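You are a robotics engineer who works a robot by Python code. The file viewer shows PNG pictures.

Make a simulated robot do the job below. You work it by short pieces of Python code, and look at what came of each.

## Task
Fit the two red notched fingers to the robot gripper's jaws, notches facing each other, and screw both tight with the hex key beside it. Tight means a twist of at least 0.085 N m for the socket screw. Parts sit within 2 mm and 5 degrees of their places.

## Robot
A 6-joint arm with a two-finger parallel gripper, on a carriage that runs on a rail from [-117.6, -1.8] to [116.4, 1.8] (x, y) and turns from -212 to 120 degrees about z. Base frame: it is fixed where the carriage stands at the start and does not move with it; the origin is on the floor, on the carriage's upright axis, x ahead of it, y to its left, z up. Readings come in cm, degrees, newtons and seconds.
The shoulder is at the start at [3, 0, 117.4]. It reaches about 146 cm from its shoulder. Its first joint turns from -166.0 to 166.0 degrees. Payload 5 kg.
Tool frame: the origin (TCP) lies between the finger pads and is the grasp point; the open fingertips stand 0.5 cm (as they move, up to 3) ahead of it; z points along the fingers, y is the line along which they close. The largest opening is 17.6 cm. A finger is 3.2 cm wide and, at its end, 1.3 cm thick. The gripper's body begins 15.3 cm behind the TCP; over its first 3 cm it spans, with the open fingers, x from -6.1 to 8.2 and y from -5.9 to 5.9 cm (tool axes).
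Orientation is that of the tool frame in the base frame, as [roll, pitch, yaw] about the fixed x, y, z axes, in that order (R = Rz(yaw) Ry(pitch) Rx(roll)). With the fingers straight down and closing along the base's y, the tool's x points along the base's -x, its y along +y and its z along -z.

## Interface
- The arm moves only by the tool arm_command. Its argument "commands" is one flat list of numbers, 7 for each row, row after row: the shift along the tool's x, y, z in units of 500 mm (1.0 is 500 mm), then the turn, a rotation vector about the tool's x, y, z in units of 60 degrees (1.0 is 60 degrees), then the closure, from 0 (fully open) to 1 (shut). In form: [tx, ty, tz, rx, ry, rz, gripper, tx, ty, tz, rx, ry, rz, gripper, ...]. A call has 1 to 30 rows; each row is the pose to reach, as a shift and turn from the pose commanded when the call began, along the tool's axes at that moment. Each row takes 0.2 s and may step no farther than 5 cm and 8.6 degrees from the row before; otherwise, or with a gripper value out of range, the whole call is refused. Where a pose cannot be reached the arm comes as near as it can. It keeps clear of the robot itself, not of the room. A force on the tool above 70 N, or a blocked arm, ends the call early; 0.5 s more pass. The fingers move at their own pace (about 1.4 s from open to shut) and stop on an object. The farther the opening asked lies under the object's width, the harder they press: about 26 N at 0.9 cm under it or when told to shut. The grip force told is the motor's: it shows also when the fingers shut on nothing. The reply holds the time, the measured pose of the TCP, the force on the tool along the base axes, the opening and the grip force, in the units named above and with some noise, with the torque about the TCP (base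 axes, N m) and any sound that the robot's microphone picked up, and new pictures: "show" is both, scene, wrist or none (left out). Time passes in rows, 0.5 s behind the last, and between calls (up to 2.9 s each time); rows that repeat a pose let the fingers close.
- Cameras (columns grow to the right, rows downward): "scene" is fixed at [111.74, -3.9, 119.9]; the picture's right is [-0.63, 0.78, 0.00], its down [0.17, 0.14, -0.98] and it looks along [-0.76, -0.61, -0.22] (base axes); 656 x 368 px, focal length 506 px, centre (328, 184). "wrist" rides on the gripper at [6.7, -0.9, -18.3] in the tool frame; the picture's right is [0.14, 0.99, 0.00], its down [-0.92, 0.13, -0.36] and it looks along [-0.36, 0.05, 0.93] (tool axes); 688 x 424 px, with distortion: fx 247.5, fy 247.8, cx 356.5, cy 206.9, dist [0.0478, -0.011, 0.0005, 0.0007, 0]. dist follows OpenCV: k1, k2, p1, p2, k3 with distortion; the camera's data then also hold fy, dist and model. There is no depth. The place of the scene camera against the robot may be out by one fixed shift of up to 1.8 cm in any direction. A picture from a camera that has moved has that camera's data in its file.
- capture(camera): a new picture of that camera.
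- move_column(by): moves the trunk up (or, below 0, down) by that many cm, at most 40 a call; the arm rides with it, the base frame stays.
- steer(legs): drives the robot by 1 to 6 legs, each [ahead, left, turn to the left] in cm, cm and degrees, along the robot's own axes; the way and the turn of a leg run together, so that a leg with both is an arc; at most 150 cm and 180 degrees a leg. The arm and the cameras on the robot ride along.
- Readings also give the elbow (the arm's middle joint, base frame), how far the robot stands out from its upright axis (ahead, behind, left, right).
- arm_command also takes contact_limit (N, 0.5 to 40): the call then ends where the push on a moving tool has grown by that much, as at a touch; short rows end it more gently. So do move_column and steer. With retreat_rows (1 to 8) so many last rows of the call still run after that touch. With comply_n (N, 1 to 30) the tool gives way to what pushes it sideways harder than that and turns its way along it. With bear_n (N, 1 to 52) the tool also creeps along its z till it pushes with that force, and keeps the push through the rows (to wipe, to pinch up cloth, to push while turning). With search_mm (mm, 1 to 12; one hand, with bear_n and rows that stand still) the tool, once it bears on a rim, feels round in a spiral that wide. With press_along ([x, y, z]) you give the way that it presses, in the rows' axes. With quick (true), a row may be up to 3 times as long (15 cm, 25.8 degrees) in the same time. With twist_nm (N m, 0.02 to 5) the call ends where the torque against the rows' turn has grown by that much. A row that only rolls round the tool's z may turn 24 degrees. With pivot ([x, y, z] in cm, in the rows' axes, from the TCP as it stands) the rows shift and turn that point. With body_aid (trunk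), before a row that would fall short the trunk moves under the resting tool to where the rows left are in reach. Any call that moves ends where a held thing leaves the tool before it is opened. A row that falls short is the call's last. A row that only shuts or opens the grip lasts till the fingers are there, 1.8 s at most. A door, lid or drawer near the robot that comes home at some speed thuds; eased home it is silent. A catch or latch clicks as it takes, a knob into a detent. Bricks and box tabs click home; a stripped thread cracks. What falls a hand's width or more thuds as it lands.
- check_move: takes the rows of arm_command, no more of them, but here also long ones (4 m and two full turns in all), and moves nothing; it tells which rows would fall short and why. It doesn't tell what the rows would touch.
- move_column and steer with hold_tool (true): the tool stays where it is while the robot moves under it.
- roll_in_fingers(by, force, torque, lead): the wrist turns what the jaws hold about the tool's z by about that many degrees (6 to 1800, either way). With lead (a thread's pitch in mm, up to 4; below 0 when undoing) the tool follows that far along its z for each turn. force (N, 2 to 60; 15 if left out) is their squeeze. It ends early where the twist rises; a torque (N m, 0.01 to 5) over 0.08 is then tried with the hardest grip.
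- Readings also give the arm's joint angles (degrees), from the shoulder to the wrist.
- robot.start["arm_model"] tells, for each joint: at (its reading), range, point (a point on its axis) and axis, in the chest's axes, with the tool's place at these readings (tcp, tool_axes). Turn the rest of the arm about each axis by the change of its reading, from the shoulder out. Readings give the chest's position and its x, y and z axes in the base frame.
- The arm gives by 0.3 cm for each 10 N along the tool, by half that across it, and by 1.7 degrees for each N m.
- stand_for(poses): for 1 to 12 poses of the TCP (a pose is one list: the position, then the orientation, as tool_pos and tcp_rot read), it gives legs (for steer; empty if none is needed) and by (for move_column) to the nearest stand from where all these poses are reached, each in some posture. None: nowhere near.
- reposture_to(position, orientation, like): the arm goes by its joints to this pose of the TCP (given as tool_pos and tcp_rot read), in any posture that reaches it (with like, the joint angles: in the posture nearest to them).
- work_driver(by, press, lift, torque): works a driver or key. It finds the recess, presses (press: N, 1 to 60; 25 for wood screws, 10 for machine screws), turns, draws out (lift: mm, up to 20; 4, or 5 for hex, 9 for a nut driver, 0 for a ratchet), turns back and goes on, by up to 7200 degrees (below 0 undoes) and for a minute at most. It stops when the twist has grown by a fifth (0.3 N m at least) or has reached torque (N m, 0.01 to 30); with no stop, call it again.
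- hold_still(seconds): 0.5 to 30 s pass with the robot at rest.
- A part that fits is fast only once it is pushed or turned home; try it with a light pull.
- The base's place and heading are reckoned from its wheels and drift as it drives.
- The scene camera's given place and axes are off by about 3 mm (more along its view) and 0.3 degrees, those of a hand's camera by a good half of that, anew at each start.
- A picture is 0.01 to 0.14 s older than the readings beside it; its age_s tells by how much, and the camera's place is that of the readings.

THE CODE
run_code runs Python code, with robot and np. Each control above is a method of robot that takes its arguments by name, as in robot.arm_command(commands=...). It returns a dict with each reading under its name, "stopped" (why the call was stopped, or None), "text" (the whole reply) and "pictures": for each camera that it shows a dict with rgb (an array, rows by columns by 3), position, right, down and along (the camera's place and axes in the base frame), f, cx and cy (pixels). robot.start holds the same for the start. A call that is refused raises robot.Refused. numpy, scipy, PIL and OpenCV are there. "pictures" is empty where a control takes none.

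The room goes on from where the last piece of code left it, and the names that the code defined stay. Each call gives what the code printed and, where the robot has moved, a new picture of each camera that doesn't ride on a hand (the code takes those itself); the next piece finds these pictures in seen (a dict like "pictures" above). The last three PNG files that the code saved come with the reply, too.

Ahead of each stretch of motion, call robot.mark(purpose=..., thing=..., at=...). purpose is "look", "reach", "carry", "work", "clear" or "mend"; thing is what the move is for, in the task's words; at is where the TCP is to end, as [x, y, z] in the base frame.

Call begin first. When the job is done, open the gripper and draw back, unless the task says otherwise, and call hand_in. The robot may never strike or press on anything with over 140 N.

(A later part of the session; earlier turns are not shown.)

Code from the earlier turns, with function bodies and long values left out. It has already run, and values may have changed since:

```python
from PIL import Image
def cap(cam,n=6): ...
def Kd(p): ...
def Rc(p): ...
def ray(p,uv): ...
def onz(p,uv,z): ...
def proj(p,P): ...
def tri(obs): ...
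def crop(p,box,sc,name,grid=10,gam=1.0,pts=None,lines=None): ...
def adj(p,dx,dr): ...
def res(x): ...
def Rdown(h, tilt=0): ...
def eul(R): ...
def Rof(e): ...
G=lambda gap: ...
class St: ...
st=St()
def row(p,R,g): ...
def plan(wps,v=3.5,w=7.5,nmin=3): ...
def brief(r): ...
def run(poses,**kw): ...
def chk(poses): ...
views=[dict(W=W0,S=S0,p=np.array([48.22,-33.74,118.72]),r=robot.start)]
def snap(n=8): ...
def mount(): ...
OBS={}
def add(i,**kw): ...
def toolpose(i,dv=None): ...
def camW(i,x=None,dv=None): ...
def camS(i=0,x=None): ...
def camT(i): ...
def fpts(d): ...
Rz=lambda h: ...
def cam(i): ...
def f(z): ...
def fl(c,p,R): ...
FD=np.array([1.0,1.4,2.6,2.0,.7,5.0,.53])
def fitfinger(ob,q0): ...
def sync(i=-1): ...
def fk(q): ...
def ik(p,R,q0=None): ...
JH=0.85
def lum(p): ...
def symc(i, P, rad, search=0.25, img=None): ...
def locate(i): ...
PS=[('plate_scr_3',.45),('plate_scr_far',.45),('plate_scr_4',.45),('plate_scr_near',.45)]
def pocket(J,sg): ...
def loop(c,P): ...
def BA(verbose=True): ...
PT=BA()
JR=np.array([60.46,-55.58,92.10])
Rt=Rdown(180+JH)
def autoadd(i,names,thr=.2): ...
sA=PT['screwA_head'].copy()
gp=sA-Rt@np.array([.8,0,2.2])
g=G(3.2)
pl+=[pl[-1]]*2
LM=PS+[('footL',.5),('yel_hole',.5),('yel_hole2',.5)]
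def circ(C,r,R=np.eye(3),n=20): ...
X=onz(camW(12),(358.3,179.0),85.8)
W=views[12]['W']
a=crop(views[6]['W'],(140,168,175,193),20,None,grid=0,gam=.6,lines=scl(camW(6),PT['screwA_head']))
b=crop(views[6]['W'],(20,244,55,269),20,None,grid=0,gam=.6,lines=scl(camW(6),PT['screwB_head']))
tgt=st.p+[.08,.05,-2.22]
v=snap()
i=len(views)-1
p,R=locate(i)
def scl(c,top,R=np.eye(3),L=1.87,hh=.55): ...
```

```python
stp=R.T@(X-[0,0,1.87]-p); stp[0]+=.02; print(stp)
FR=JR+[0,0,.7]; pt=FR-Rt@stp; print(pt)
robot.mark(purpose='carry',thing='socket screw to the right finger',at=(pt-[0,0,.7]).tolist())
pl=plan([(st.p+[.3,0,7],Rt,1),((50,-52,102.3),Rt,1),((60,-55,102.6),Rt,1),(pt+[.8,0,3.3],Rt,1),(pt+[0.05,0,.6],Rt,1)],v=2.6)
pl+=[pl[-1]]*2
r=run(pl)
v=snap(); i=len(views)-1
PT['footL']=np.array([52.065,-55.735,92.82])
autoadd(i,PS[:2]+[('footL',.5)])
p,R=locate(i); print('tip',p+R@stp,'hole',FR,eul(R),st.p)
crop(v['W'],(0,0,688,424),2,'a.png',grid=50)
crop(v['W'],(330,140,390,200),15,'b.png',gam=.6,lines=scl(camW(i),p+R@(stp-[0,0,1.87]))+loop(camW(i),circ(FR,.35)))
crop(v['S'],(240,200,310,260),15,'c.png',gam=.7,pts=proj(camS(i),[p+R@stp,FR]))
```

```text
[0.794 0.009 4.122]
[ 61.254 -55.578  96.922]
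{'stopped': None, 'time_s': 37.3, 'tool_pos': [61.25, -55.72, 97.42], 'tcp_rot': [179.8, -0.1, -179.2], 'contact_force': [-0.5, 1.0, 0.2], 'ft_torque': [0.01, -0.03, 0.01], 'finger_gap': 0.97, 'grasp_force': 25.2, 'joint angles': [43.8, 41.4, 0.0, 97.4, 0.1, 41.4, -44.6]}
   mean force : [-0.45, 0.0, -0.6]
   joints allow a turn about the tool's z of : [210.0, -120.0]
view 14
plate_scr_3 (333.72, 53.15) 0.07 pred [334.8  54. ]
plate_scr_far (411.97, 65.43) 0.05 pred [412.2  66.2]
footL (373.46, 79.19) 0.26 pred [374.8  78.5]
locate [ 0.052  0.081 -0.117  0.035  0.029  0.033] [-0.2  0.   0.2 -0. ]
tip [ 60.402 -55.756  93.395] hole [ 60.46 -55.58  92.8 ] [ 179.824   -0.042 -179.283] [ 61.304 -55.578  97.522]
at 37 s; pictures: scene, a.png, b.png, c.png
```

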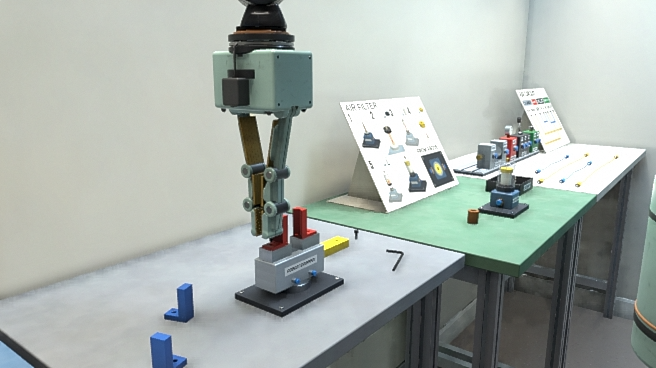

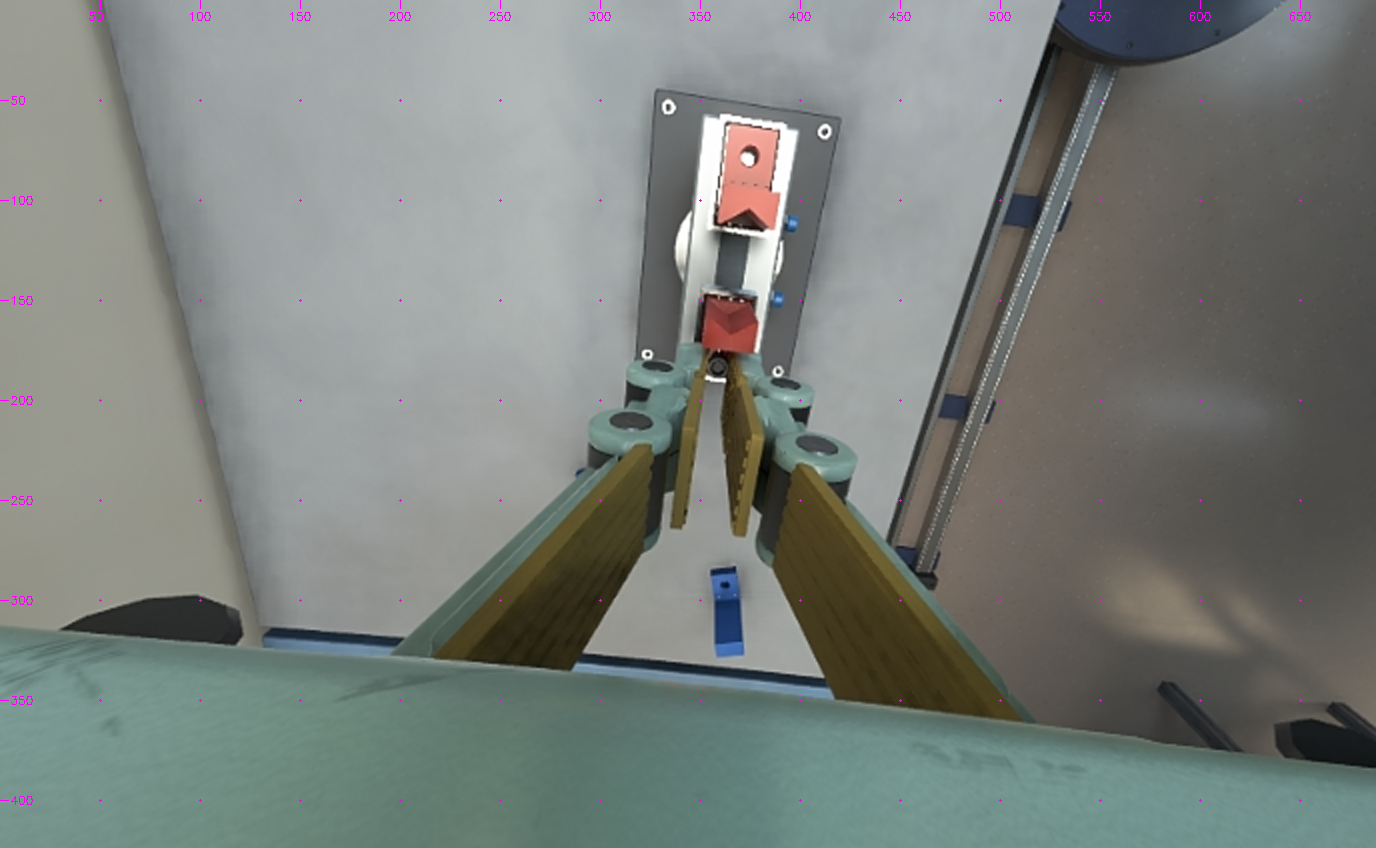

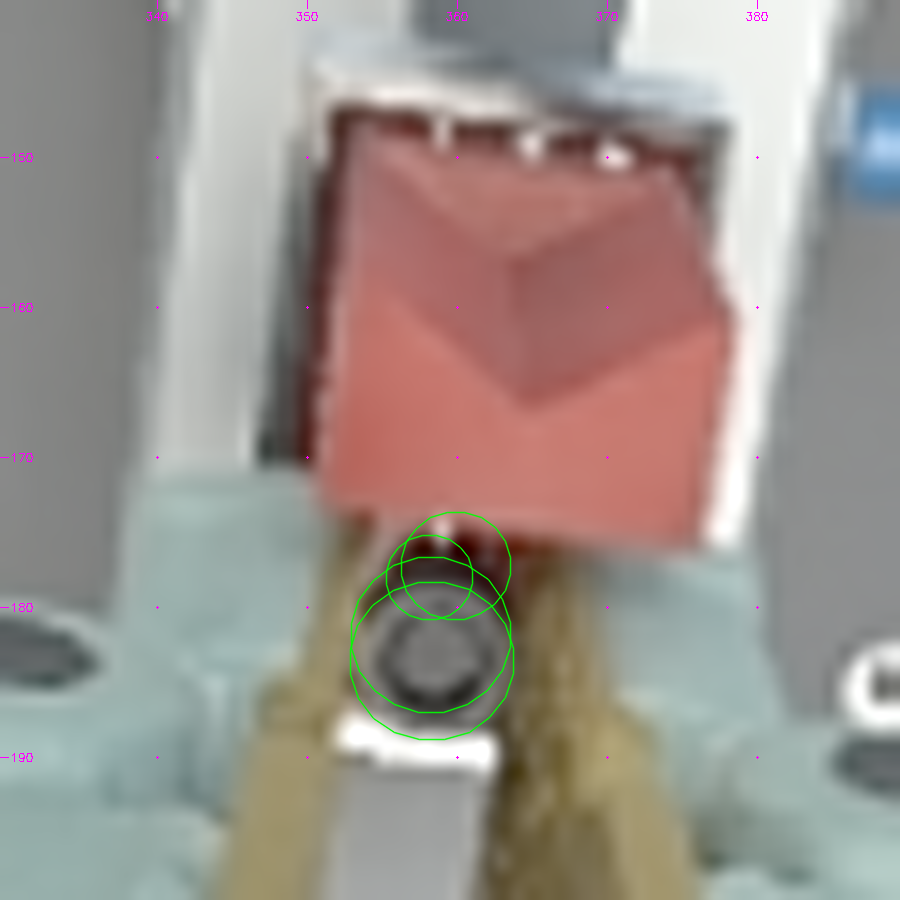

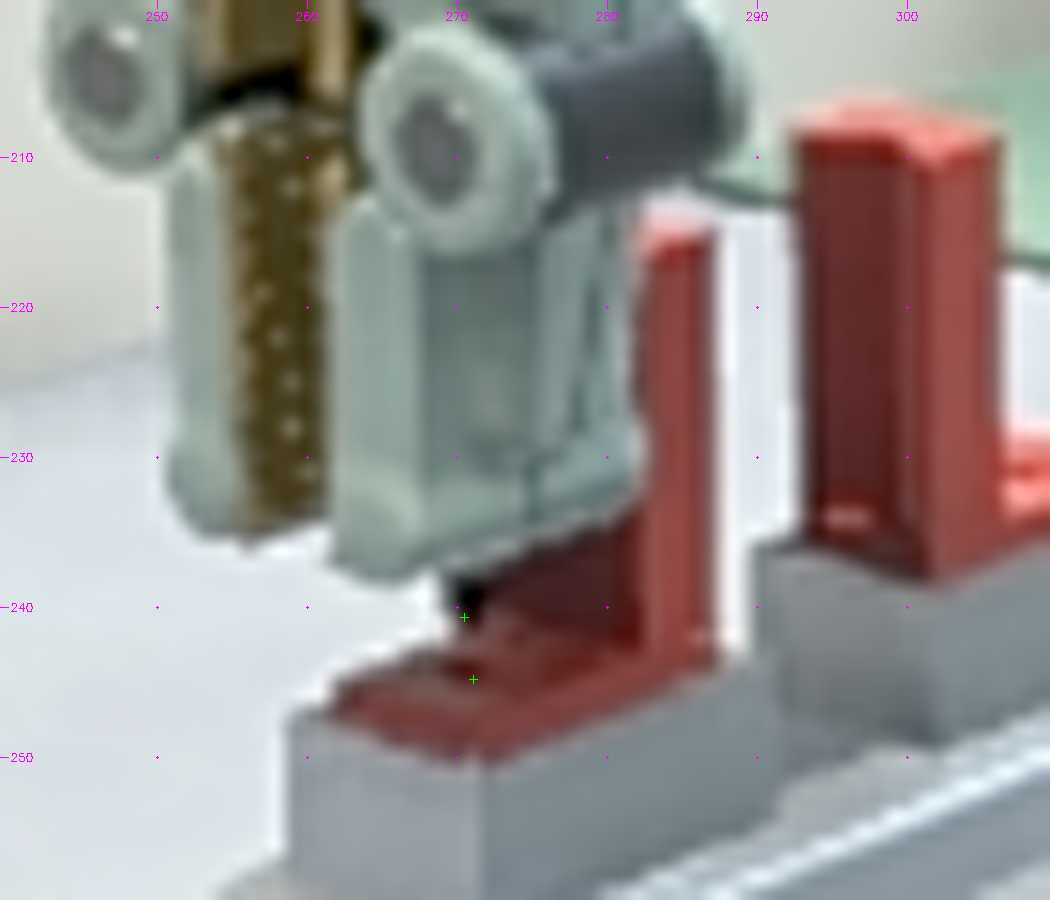

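```python
autoadd(14,PS[2:]); p,R=locate(14); print('tip',p+R@stp)
print('notch',onz(camW(14),(364.8,166.7),97.1),'expected',JR+Rz(JH)@fpts(FD)['notch'], 'corners',onz(camW(14),(350.4,173.3),97.1),onz(camW(14),(376.4,176.6),97.1))
t=st.p+[0,.09,-.4]
r=run(plan([(t,Rt,1)],v=.3))
v=snap(); i=len(views)-1
autoadd(i,PS)
p,R=locate(i); print('tip',p+R@stp,'hole',FR,eul(R),st.p)
crop(v['W'],(330,140,390,200),15,'b.png',gam=.6,lines=scl(camW(i),p+R@(stp-[0,0,1.87]))+loop(camW(i),circ(FR,.35))+fl(camW(i),JR,Rz(JH)))
```

```text
plate_scr_4 (323.3, 176.74) 0.08 pred [323.6 176.2]
plate_scr_near (388.55, 185.3) 0.11 pred [388.7 184.9]
locate [ 0.034  0.087 -0.152  0.04   0.038  0.04 ] [-0.2  0.2  0.  -0.2  0.2 -0.3  0.1  0.1]
tip [ 60.384 -55.75   93.36 ]
notch [ 58.477 -55.567  97.1  ] expected [ 58.39  -55.611  97.1  ] corners [ 59.143 -56.572  97.1  ] [ 59.1   -54.562  97.1  ]
{'stopped': None, 'time_s': 38.6, 'tool_pos': [61.33, -55.55, 97.03], 'tcp_rot': [179.8, -0.2, -179.2], 'contact_force': [0.2, -0.4, 0.3], 'ft_torque': [-0.02, -0.01, 0.02], 'finger_gap': 0.97, 'grasp_force': 25.9, 'joint angles': [43.7, 41.6, 0.0, 97.5, 0.0, 41.1, -44.5]}
   joints allow a turn about the tool's z of : [210.0, -120.0]
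view 15
plate_scr_3 (332.4, 52.0) 0.03 pred [332.3  53.3]
plate_scr_far (411.63, 64.49) 0.06 pred [411.1  65.9]
plate_scr_4 (321.83, 177.05) 0.06 pred [321.8 177.7]
plate_scr_near (388.02, 185.75) 0.1 pred [387.7 186.5]
locate [ 0.116 -0.002 -0.055 -0.014  0.01  -0.002] [-0.2  0.1 -0.1  0.   0.1 -0.2 -0.  -0.1]
tip [ 60.42  -55.608  92.933] hole [ 60.46 -55.58  92.8 ] [ 179.841   -0.166 -179.193] [ 61.304 -55.488  97.122]
at 39 s; pictures: scene, b.png
```

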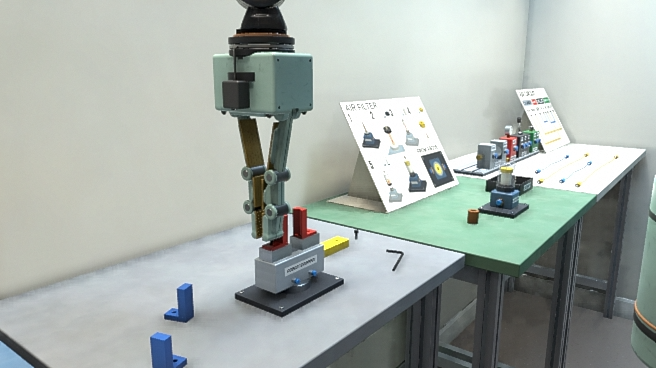

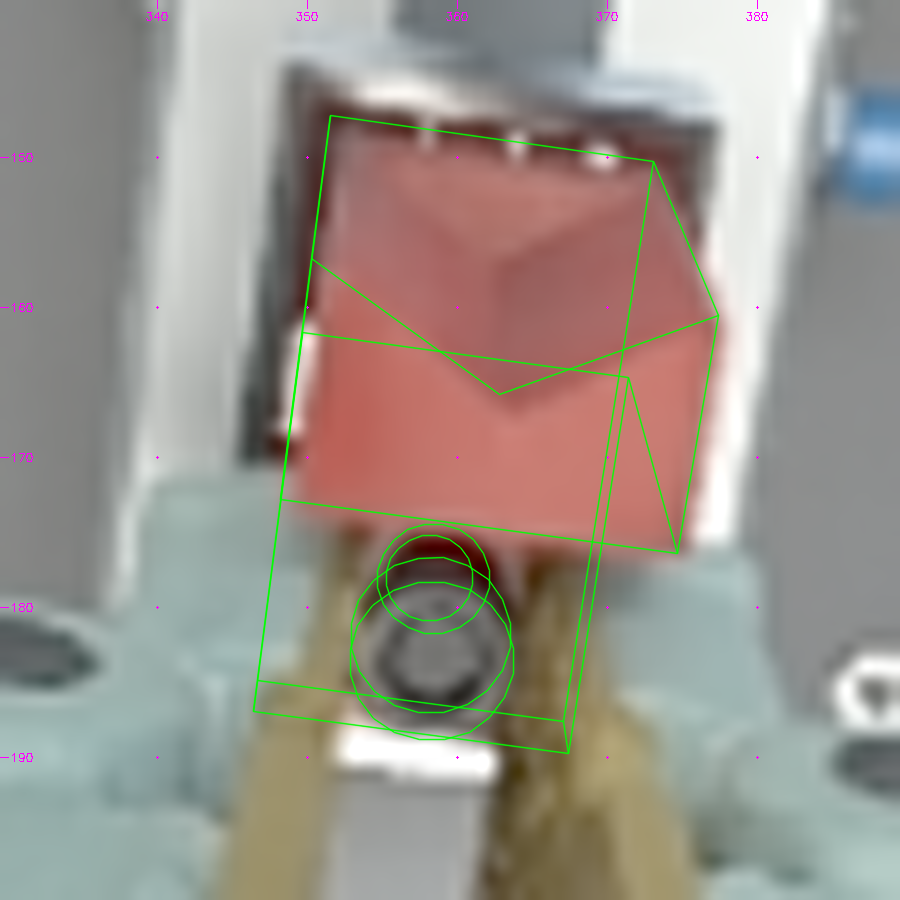

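```python
p0=st.p+[.05,.03,0]
r=run([(p0+[0,0,-d],Rt,1) for d in (.05,.15,.3,.45,.6,.72,.84,.94,1.04,1.12,1.2)],contact_limit=4)
v=snap(); i=len(views)-1
autoadd(i,PS)
p,R=locate(i); print('tip',p+R@stp,'hole',FR,eul(R),p,p0)
crop(v['W'],(330,140,390,200),15,'b.png',gam=.6,lines=scl(camW(i),p+R@(stp-[0,0,1.87]))+loop(camW(i),circ(FR,.35)))
crop(v['S'],(240,200,310,260),15,'c.png',gam=.7)
```

```text
time_s: 40.9
tool_pos: [61.41, -55.41, 96.23]
tcp_rot: [-179.9, 0.0, -179.2]
contact_force: [-0.2, 0.2, -0.5]
ft_torque: [0.01, 0.02, -0.03]
finger_gap: 0.97
grasp_force: 25.9
joint angles: [43.6, 42.0, 0.0, 98.0, 0.0, 40.0, -44.5]
elbow: [37.21, -32.39, 162.6]
joints allow a turn about the tool's z of: [210.0, -120.0]
trunk travel left (down, up): [-14.1, 20.9]
robot x, y, heading: [0.11, -0.17, -0.0]
stands out: [139.6, 140.8, 33.9, 62.7]
chest position: [-0.01, -0.02, 117.45]
chest axes: [[1.0, 0.0, 0.0], [0.0, 1.0, 0.0], [0.0, 0.0, 1.0]]
stopped in row 9: the force on the tool changed by as much as was asked; the commanded pose now lies on the row's line, as far along as the tool got
{'stopped': "stopped in row 9: the force on the tool changed by as much as was asked; the commanded pose now lies on the row's line, as far along as the tool got", 'time_s': 40.9, 'tool_pos': [61.41, -55.41, 96.23], 'tcp_rot': [-179.9, 0.0, -179.2], 'contact_force': [-0.2, 0.2, -0.5], 'ft_torque': [0.01, 0.02, -0.03], 'finger_gap': 0.97, 'grasp_force': 25.9, 'joint angles': [43.6, 42.0, 0.0, 98.0, 0.0, 40.0, -44.5]}
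   joints allow a turn about the tool's z of : [210.0, -120.0]
   stopped in row 9 : the force on the tool changed by as much as was asked; the commanded pose now lies on the row's line, as far along as the tool got
view 16
plate_scr_3 (331.22, 48.7) 0.06 pred [330.8  49.9]
plate_scr_far (412.93, 61.7) 0.05 pred [412.2  63. ]
plate_scr_4 (320.48, 177.69) 0.11 pred [320.3 178.1]
plate_scr_near (389.34, 185.03) 0.36 pred [387.8 187.3]
locate [ 0.105 -0.013 -0.057 -0.066  0.029  0.002] [-0.1  0.1  0.1 -0.2 -0.1 -0. ]
tip [ 60.506 -55.5    92.131] hole [ 60.46 -55.58  92.8 ] [-179.919    0.042 -179.155] [ 61.297 -55.492  96.254] [ 61.354 -55.458  97.122]
at 41 s; pictures: scene, b.png, c.png
```

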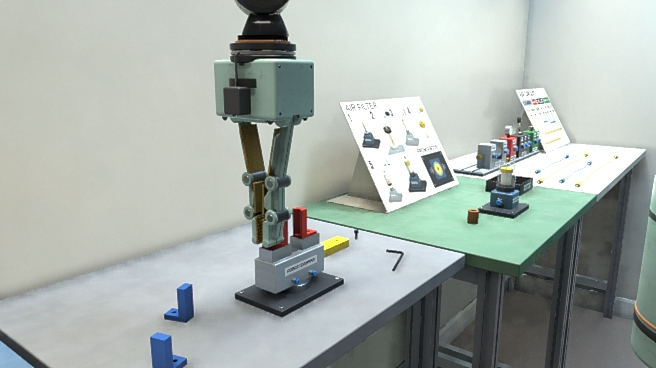

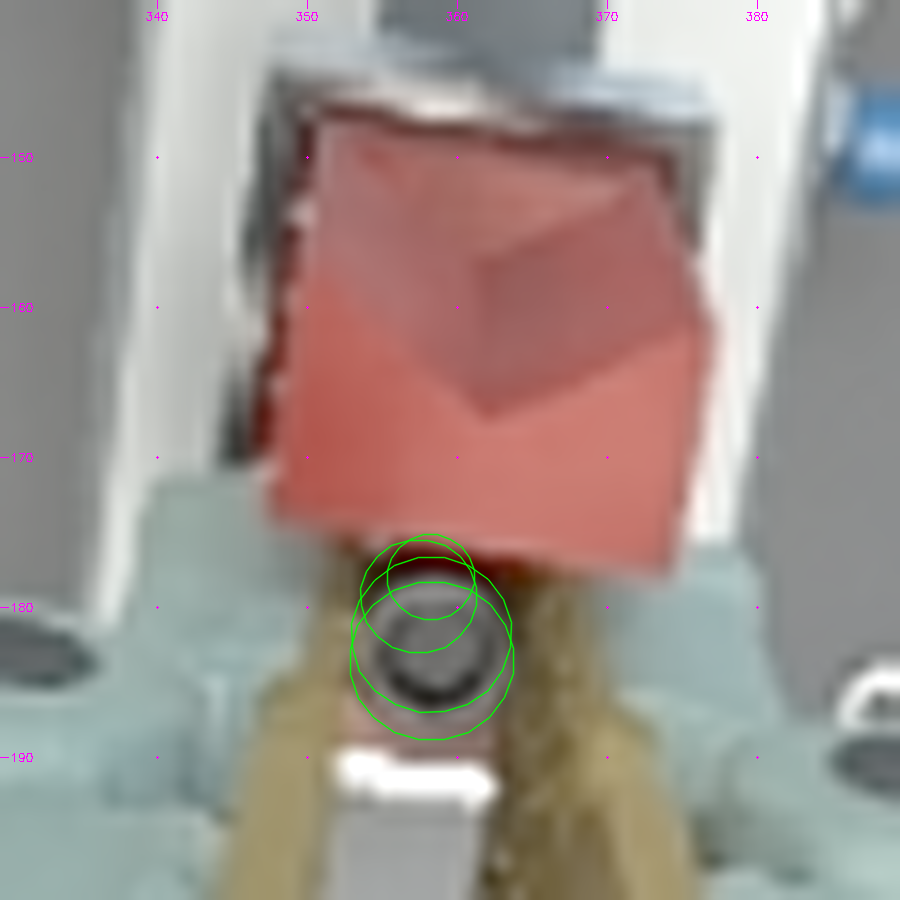

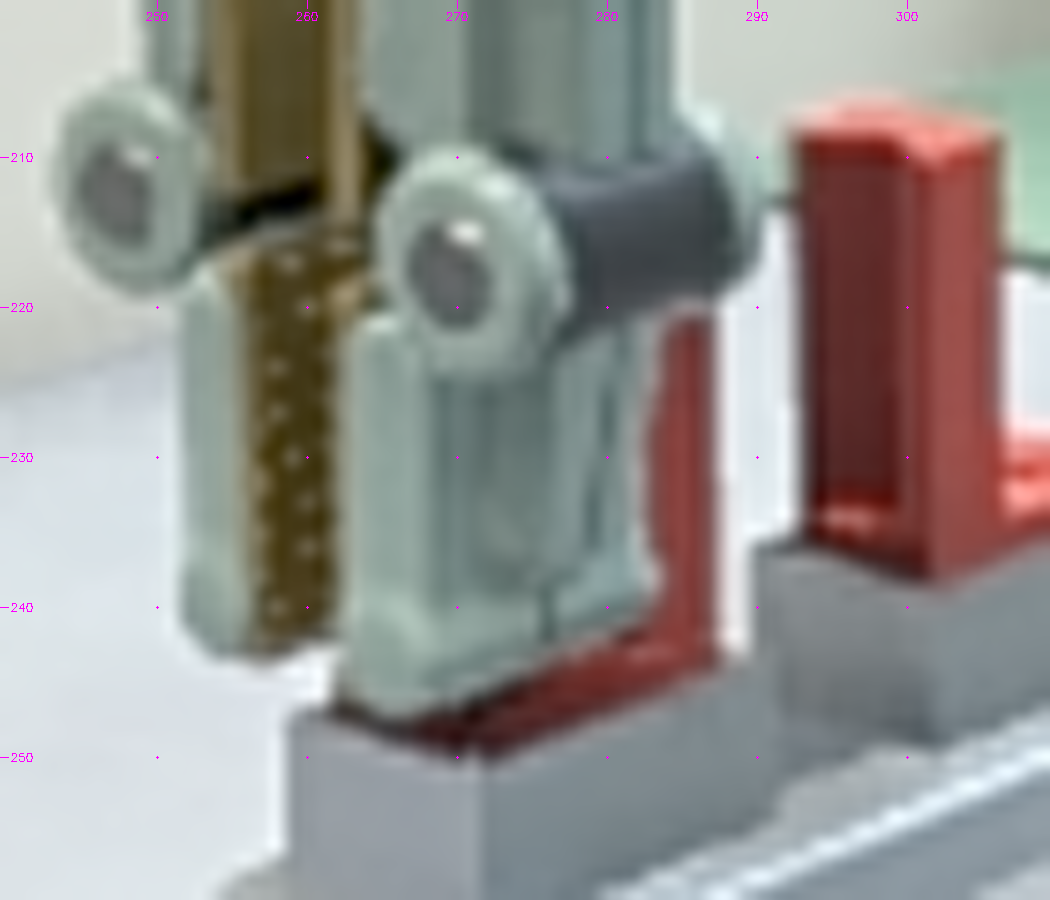

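```python
st.p=np.array([p0[0],p0[1],96.27])
p1=st.p+[-.05,-.08,0]
r=run([(p1+[0,0,-d],Rt,1) for d in (-.03,0,.06,.12,.18,.24,.3,.36)],contact_limit=4)
v=snap(); i=len(views)-1
autoadd(i,PS)
p,R=locate(i); print('tip',p+R@stp,'hole',FR,eul(R),p,p1)
crop(v['W'],(330,140,390,200),15,'b.png',gam=.6,lines=scl(camW(i),p+R@(stp-[0,0,1.87]))+loop(camW(i),circ(FR,.35)))
```

```text
time_s: 42.9
tool_pos: [61.47, -55.6, 96.07]
tcp_rot: [-179.9, 0.1, -179.2]
contact_force: [0.4, 0.8, 0.3]
ft_torque: [-0.01, -0.03, -0.01]
finger_gap: 0.97
grasp_force: 25.8
joint angles: [43.6, 42.2, 0.0, 98.0, 0.1, 39.8, -44.5]
elbow: [36.95, -32.16, 162.76]
joints allow a turn about the tool's z of: [210.0, -120.0]
trunk travel left (down, up): [-14.1, 20.9]
robot x, y, heading: [0.11, -0.17, -0.0]
stands out: [139.6, 140.8, 33.9, 62.8]
chest position: [0.0, -0.02, 117.45]
chest axes: [[1.0, 0.0, 0.0], [0.0, 1.0, 0.0], [0.0, 0.0, 1.0]]
stopped in row 8: the force on the tool changed by as much as was asked; the commanded pose now lies on the row's line, as far along as the tool got
{'stopped': "stopped in row 8: the force on the tool changed by as much as was asked; the commanded pose now lies on the row's line, as far along as the tool got", 'time_s': 42.9, 'tool_pos': [61.47, -55.6, 96.07], 'tcp_rot': [-179.9, 0.1, -179.2], 'contact_force': [0.4, 0.8, 0.3], 'ft_torque': [-0.01, -0.03, -0.01], 'finger_gap': 0.97, 'grasp_force': 25.8, 'joint angles': [43.6, 42.2, 0.0, 98.0, 0.1, 39.8, -44.5]}
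   joints allow a turn about the tool's z of : [210.0, -120.0]
   stopped in row 8 : the force on the tool changed by as much as was asked; the commanded pose now lies on the row's line, as far along as the tool got
view 17
plate_scr_3 (331.69, 48.04) 0.02 pred [331.9  48.5]
plate_scr_far (414.13, 61.19) 0.05 pred [414.1  61.7]
plate_scr_4 (320.92, 177.93) 0.25 pred [321.3 177.9]
plate_scr_near (388.21, 185.68) 0.41 pred [389.3 187.1]
locate [ 0.052  0.021 -0.016 -0.034  0.04  -0.008] [-0.  -0.1  0.1 -0.1]
tip [ 60.546 -55.603  91.969] hole [ 60.46 -55.58  92.8 ] [-179.965    0.089 -179.21 ] [ 61.334 -55.6    96.092] [ 61.304 -55.538  96.27 ]
at 43 s; pictures: scene, b.png
```

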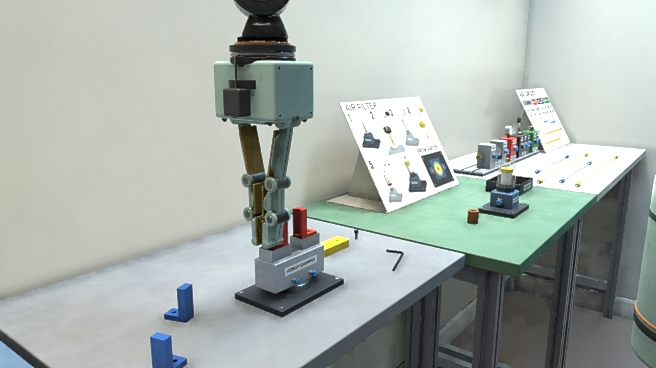

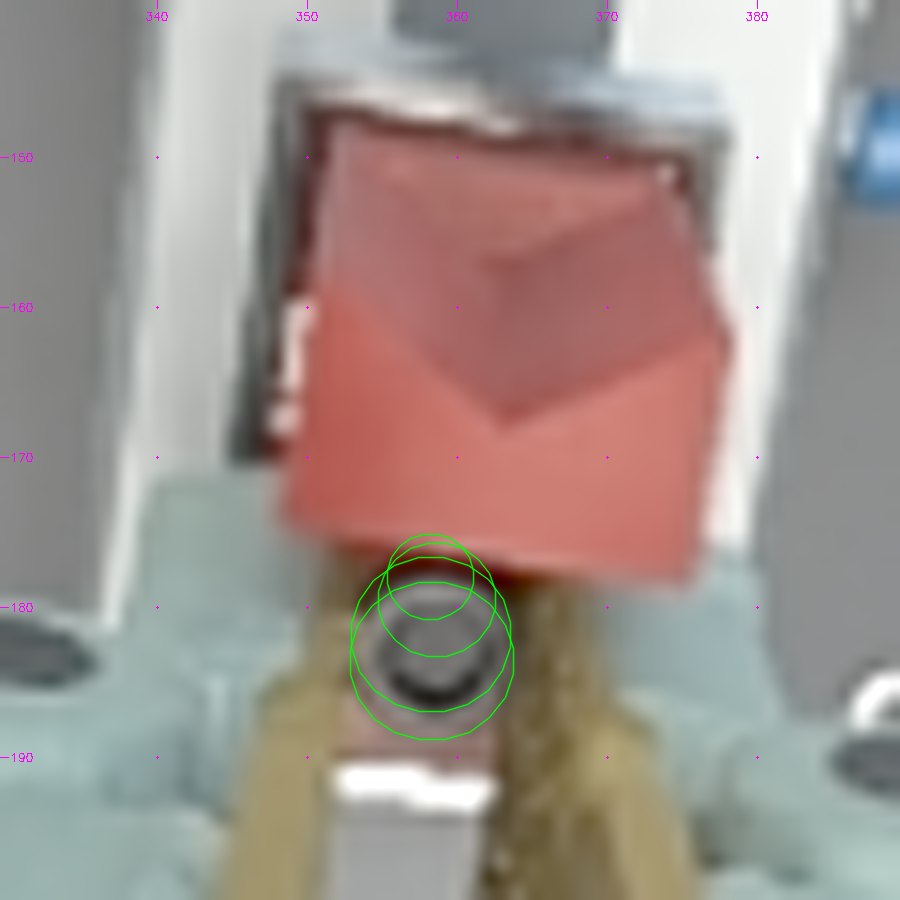

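```python
C=camS()
for nm,uv,z in [('green corner back',(287,211),84.5),('green corner front',(521,265),84.5),('board foot near',(388,212),84.5),('board foot far',(458,184),84.5),('board back foot',(327,202),84.5),('brown cyl',(473,222),84.5),('filter base',(510,217),84.5),('table back',(0,302),83.93),('table front corner',(465,254),83.93)]:
    print(nm,onz(C,uv,z))
o,vv=ray(C,(339,101)); x=onz(C,(388,212),84.5)[0]; print('board top near',o+vv*(x-o[0])/vv[0])
print(onz(camW(6),(0,258),84.5),onz(camW(6),(18,310),84.5))
crop(views[12]['S'],(270,80,600,300),4,'a.png',grid=20)
```

```text
green corner back [ 23.566 -87.229  84.5  ]
green corner front [ 23.31  -30.376  84.5  ]
board foot near [  8.537 -67.461  84.5  ]
board foot far [-32.287 -67.866  84.5  ]
board back foot [ 10.425 -85.153  84.5  ]
brown cyl [  3.401 -47.822  84.5  ]
filter base [ -6.106 -42.678  84.5  ]
table back [ 86.884 -86.956  83.93 ]
table front corner [ 22.87 -41.09  83.93]
board top near [  8.537 -82.868 110.839]
[ 23.867 -64.315  84.5  ] [ 23.995 -72.474  84.5  ]
at 43 s; pictures: a.png
```

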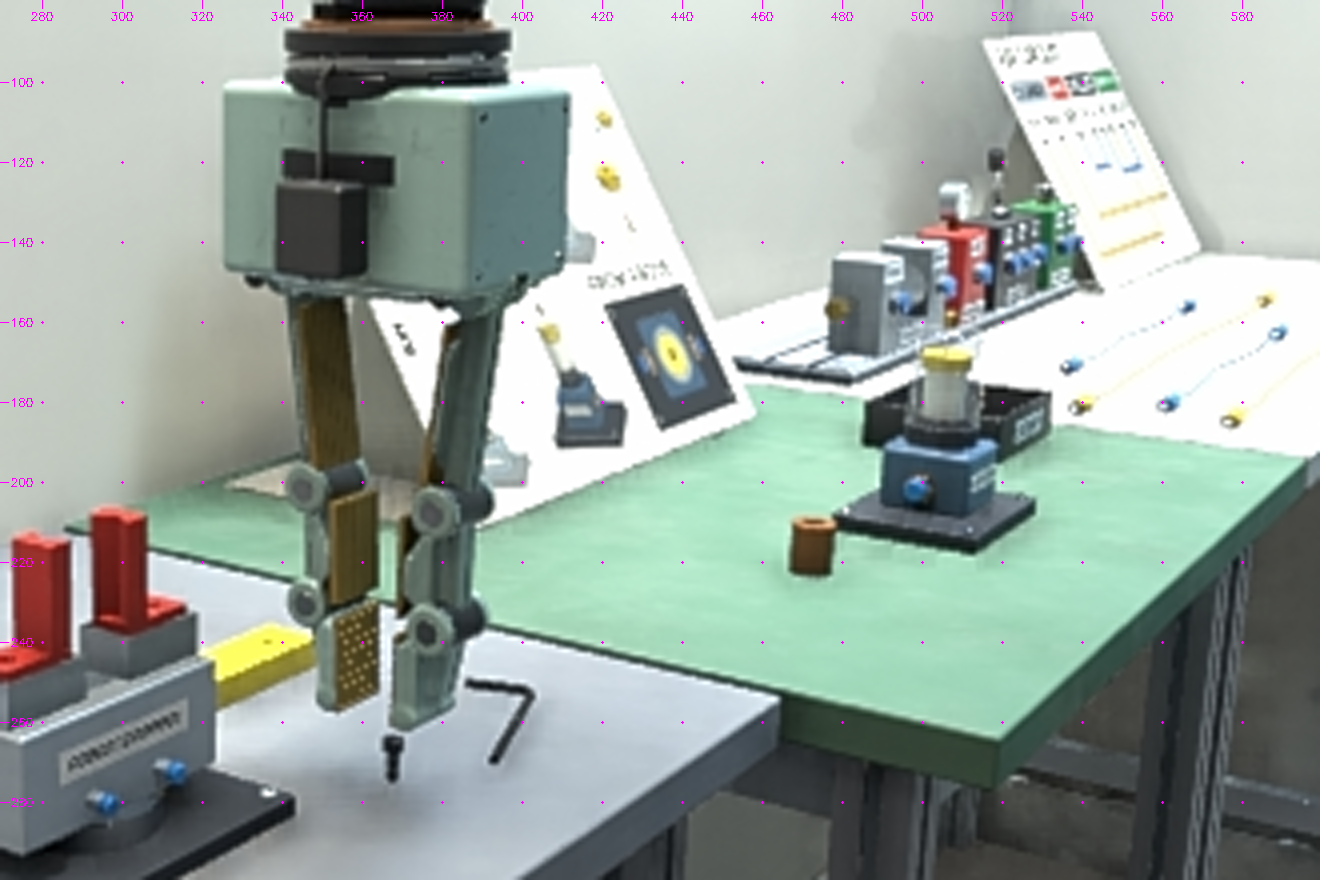

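```python
st.p=np.array([p1[0],p1[1],96.09])
robot.mark(purpose='clear',thing='socket screw in the right finger',at=(st.p+[.3,0,5]).tolist())
r=run([(st.p,Rt,G(2.4))])
sB=PT['screwB_head'].copy(); gp=sB-Rt@np.array([-.8,0,2.22]); print(gp)
robot.mark(purpose='reach',thing='far socket screw',at=gp.tolist())
g=G(2.4)
pl=plan([(st.p+[.3,0,5],Rt,g),((56,-56.5,102.6),Rt,g),((45,-59,101),Rt,g),((gp[0]+2.5,gp[1]+.5,94),Rt,g),(gp+[0,0,2.2],Rt,g)],v=3)
pl+=[pl[-1]]*2
r=run(pl)
v=snap(); i=len(views)-1
autoadd(i,[('yel_hole',.5),('yel_hole2',.5)])
p,R=locate(i); print(p,eul(R),st.p)
crop(v['W'],(0,0,688,424),2,'a.png',grid=50)
crop(v['W'],(325,165,385,225),15,'b.png',gam=.7,lines=scl(camW(i),sB))
crop(v['S'],(250,200,330,270),13,'c.png')
```

```text
{'stopped': None, 'time_s': 43.6, 'tool_pos': [61.22, -55.64, 96.13], 'tcp_rot': [-179.9, 0.1, -179.2], 'contact_force': [0.8, 0.1, 0.1], 'ft_torque': [0.02, -0.03, 0.02], 'finger_gap': 2.37, 'grasp_force': 0.0, 'joint angles': [43.7, 42.2, 0.0, 98.0, 0.1, 39.8, -44.6]}
   mean force : [0.51, 0.28, -0.07]
   joints allow a turn about the tool's z of : [210.0, -120.0]
[ 28.095 -62.589  88.052]
{'stopped': None, 'time_s': 47.5, 'tool_pos': [27.99, -62.59, 90.21], 'tcp_rot': [-179.9, 0.1, -179.1], 'contact_force': [-0.6, -0.1, 0.0], 'ft_torque': [0.0, 0.01, 0.01], 'finger_gap': 2.37, 'grasp_force': 0.1, 'joint angles': [68.4, 39.3, 0.0, 117.4, 0.3, 23.3, -69.5]}
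   mean force : [-0.1, 0.02, -0.44]
   joints allow a turn about the tool's z of : [240.0, -100.0]
view 18
yel_hole (347.54, 253.71) 0.01 pred [347.1 254.7]
yel_hole2 (342.74, 286.87) 0.01 pred [342.  287.7]
locate [ 0.065 -0.03   0.085 -0.053 -0.007 -0.035] [ 0.1  0.1 -0.3 -0.1]
[ 27.941 -62.636  90.129] [-179.951    0.094 -179.122] [ 28.095 -62.589  90.252]
at 48 s; pictures: scene, a.png, b.png, c.png
```

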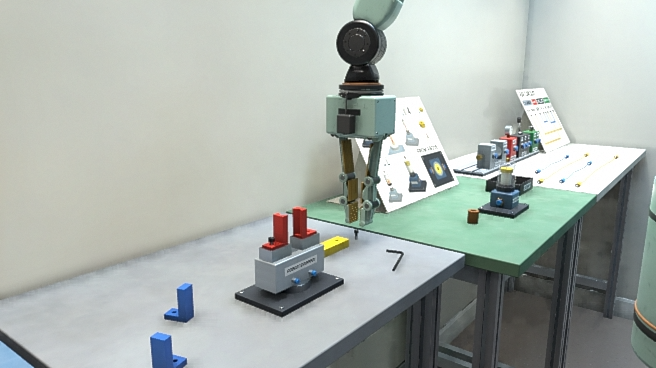

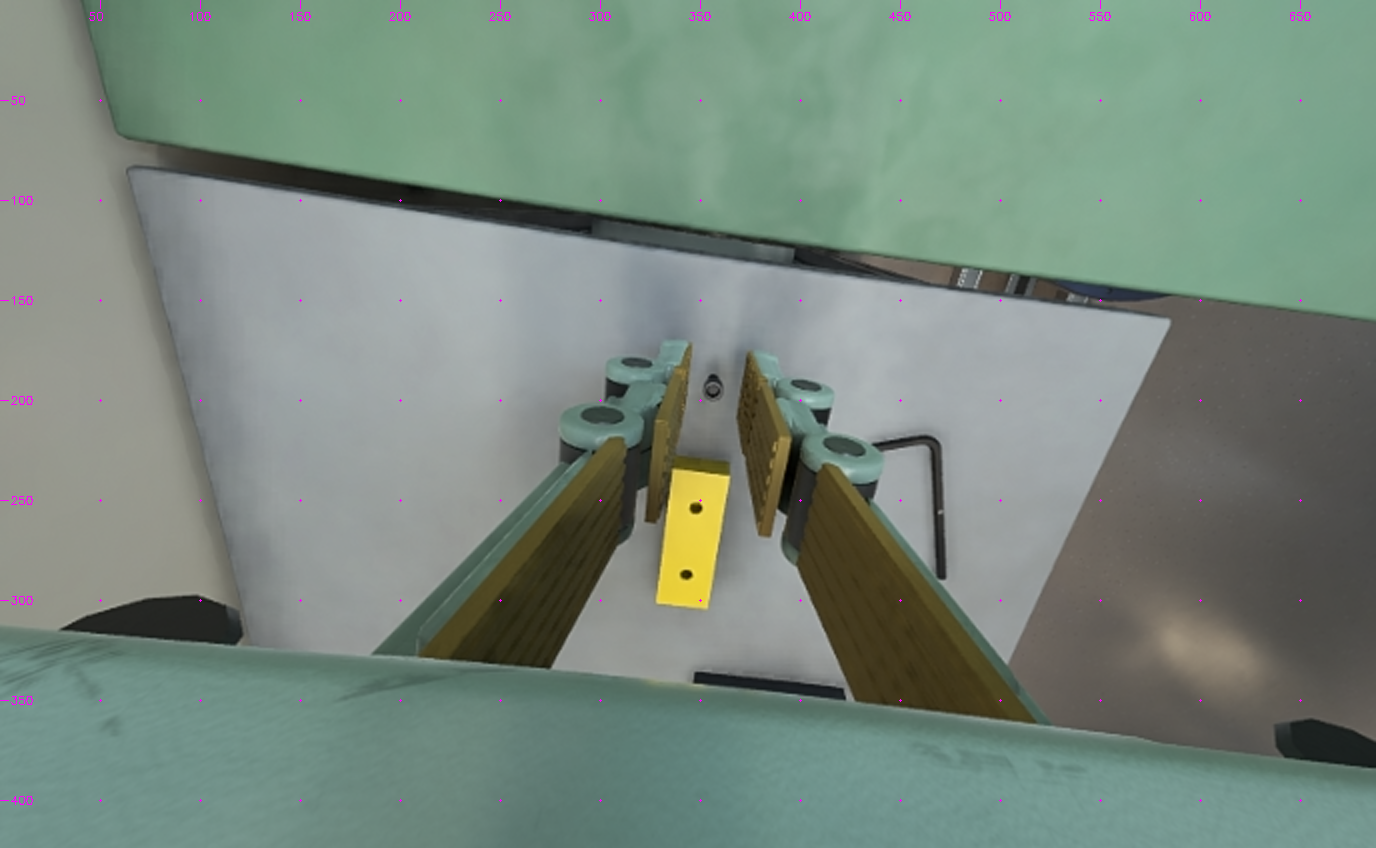

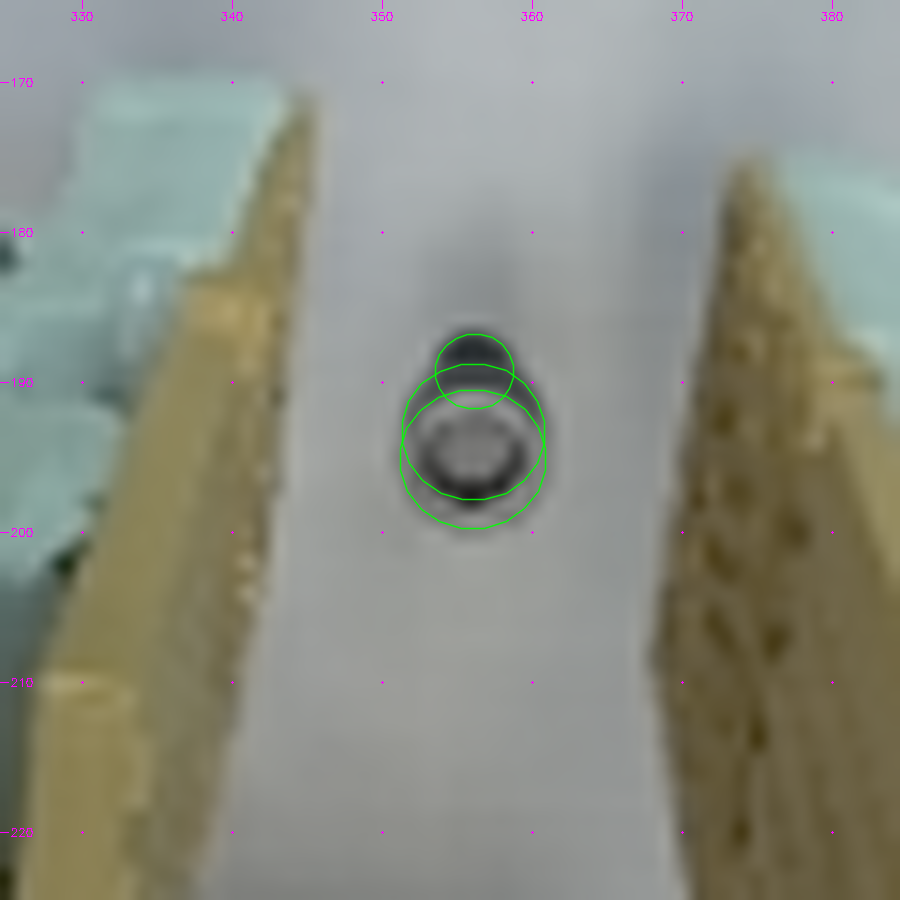

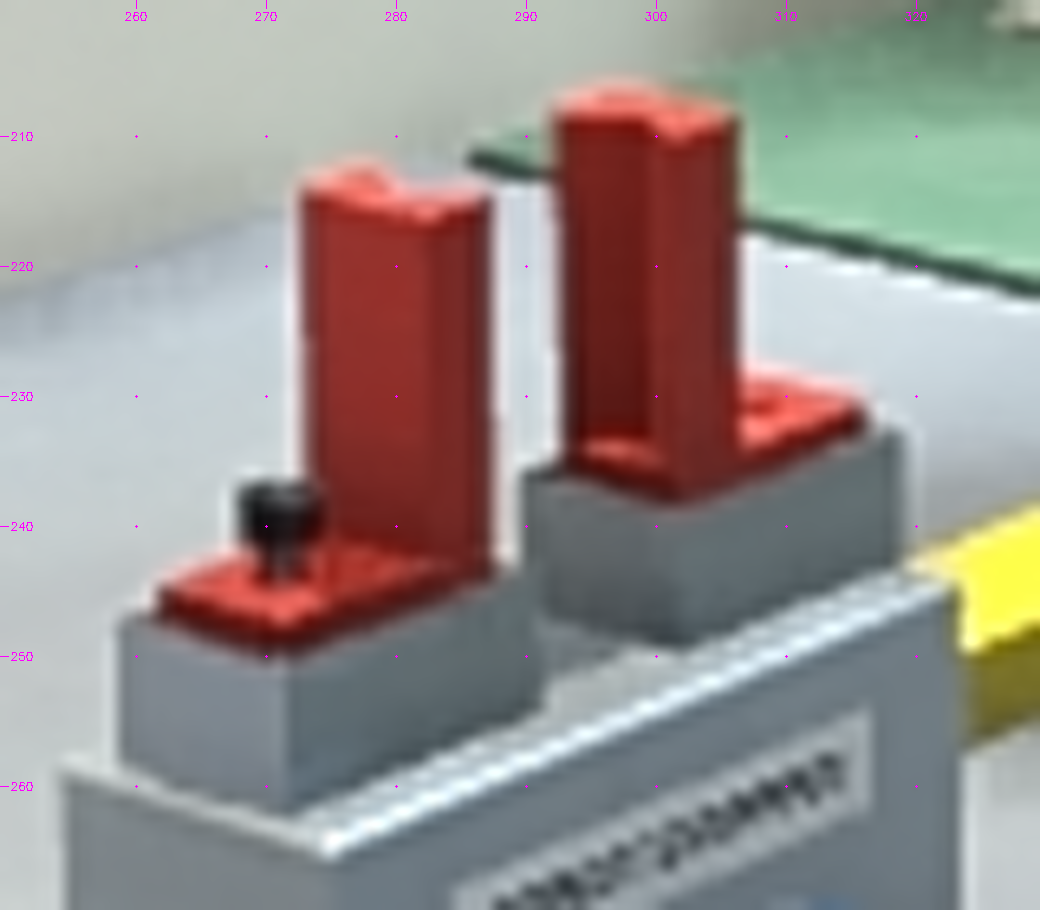

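```python
X=onz(camW(18),(356.0,195.3),85.82); print(X,R.T@(X-p))
tgt=st.p+[.06,.02,-2.13]
r=run(plan([(tgt,Rt,G(1.6))],v=1.0)+[(tgt,Rt,G(1.6)),(tgt,Rt,G(1.25)),(tgt,Rt,1.0)])
v=snap(); i=len(views)-1
autoadd(i,[('yel_hole',.5),('yel_hole2',.5)])
p,R=locate(i); print(p,eul(R),st.p)
crop(v['W'],(325,170,385,230),15,'b.png',gam=.6,lines=scl(camW(i),X))
```

```text
[ 28.914 -62.577  85.82 ] [-0.967  0.048  4.31 ]
{'stopped': None, 'time_s': 49.6, 'tool_pos': [28.24, -62.57, 88.16], 'tcp_rot': [179.8, -0.1, -179.0], 'contact_force': [-1.0, -0.4, 0.3], 'ft_torque': [0.02, -0.04, -0.02], 'finger_gap': 0.97, 'grasp_force': 25.6, 'joint angles': [68.2, 41.0, 0.0, 117.2, 0.1, 21.9, -69.2]}
   mean force : [-0.08, -0.2, 0.17]
   joints allow a turn about the tool's z of : [240.0, -100.0]
view 19
yel_hole (347.82, 262.89) 0.01 pred [347. 263.]
yel_hole2 (342.34, 298.11) 0.02 pred [341.4 297.8]
locate [ 0.076 -0.053 -0.06  -0.015  0.107 -0.039] [-0.2  0.1 -0.3 -0.2]
[ 28.14  -62.702  88.181] [ 179.817    0.012 -179.075] [ 28.155 -62.569  88.122]
at 50 s; pictures: scene, b.png
```

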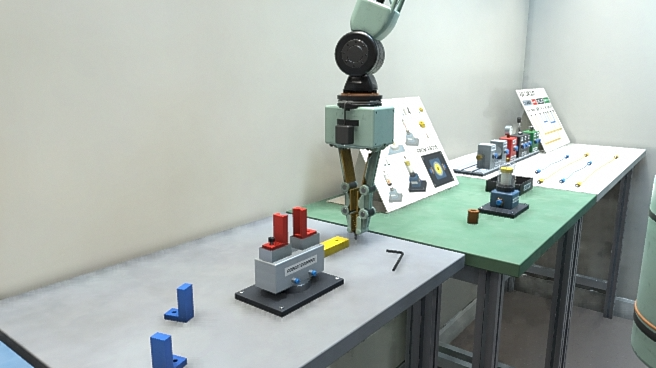

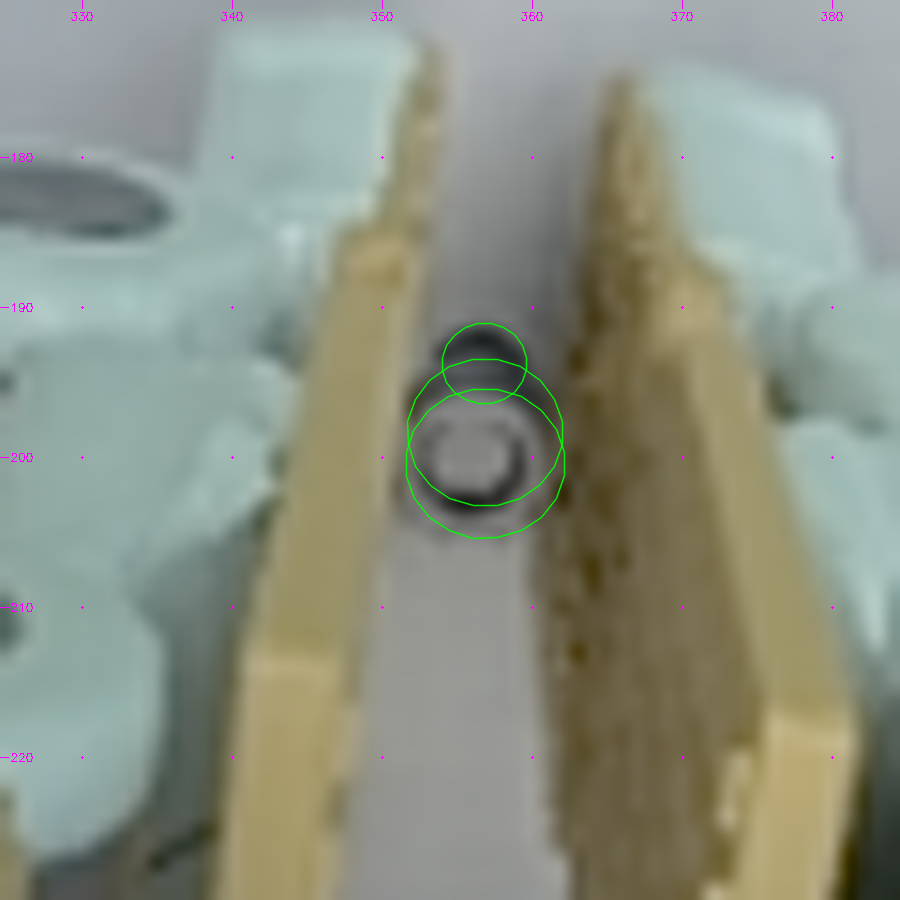

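```python
stp=R.T@(X-[0,0,1.87]-p); print(stp,onz(camT(19),(356,200.5),2.35)); stp[1]=.03
FL=np.array([52.07,-55.72,92.82]); pt=FL-Rt@stp; print(pt)
robot.mark(purpose='carry',thing='socket screw to the left finger',at=(pt-[0,0,.8]).tolist())
pl=plan([(st.p+[.3,0,4],Rt,1),((40,-59,98),Rt,1),(pt+[-2,-.3,2.2],Rt,1),(pt+[0,0,.55],Rt,1)],v=2.4)
pl+=[pl[-1]]*3
r=run(pl)
v=snap(); i=len(views)-1
autoadd(i,PS[:2]+[('yel_hole',.5),('yel_hole2',.5)])
p,R=locate(i); print('tip',p+R@stp,'hole',FL,eul(R),st.p)
crop(v['W'],(0,0,688,424),2,'a.png',grid=50)
crop(v['W'],(325,170,385,230),15,'b.png',gam=.6,lines=scl(camW(i),p+R@(stp-[0,0,1.87]))+loop(camW(i),circ(FL,.35)))
crop(v['W'],(325,170,385,230),15,'c.png',gam=.6)
```

```text
[-0.775  0.099  4.231] [-0.786  0.031  2.35 ]
[ 51.295 -55.761  97.051]
{'stopped': None, 'time_s': 53.3, 'tool_pos': [51.26, -55.74, 97.59], 'tcp_rot': [179.8, -0.1, -179.0], 'contact_force': [0.3, 0.6, 0.7], 'ft_torque': [0.01, 0.06, -0.01], 'finger_gap': 0.97, 'grasp_force': 25.4, 'joint angles': [49.2, 37.2, 0.0, 107.2, 0.2, 35.8, -50.3]}
   mean force : [0.36, -0.18, -0.33]
   joints allow a turn about the tool's z of : [220.0, -120.0]
view 20
plate_scr_3 (325.59, 148.45) 0.05 pred [325.4 149.1]
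plate_scr_far (393.51, 157.95) 0.05 pred [393.1 158.6]
yel_hole2 (311.46, 52.11) 0.06 pred [311.3  53.2]
locate [ 0.09   0.009 -0.023 -0.04   0.049  0.032] [-0.2  0.1 -0.1 -0.  -0.1  0.1]
tip [ 52.037 -55.806  93.374] hole [ 52.07 -55.72  92.82] [ 179.843    0.051 -179.012] [ 51.295 -55.761  97.601]
at 53 s; pictures: scene, a.png, b.png, c.png
```

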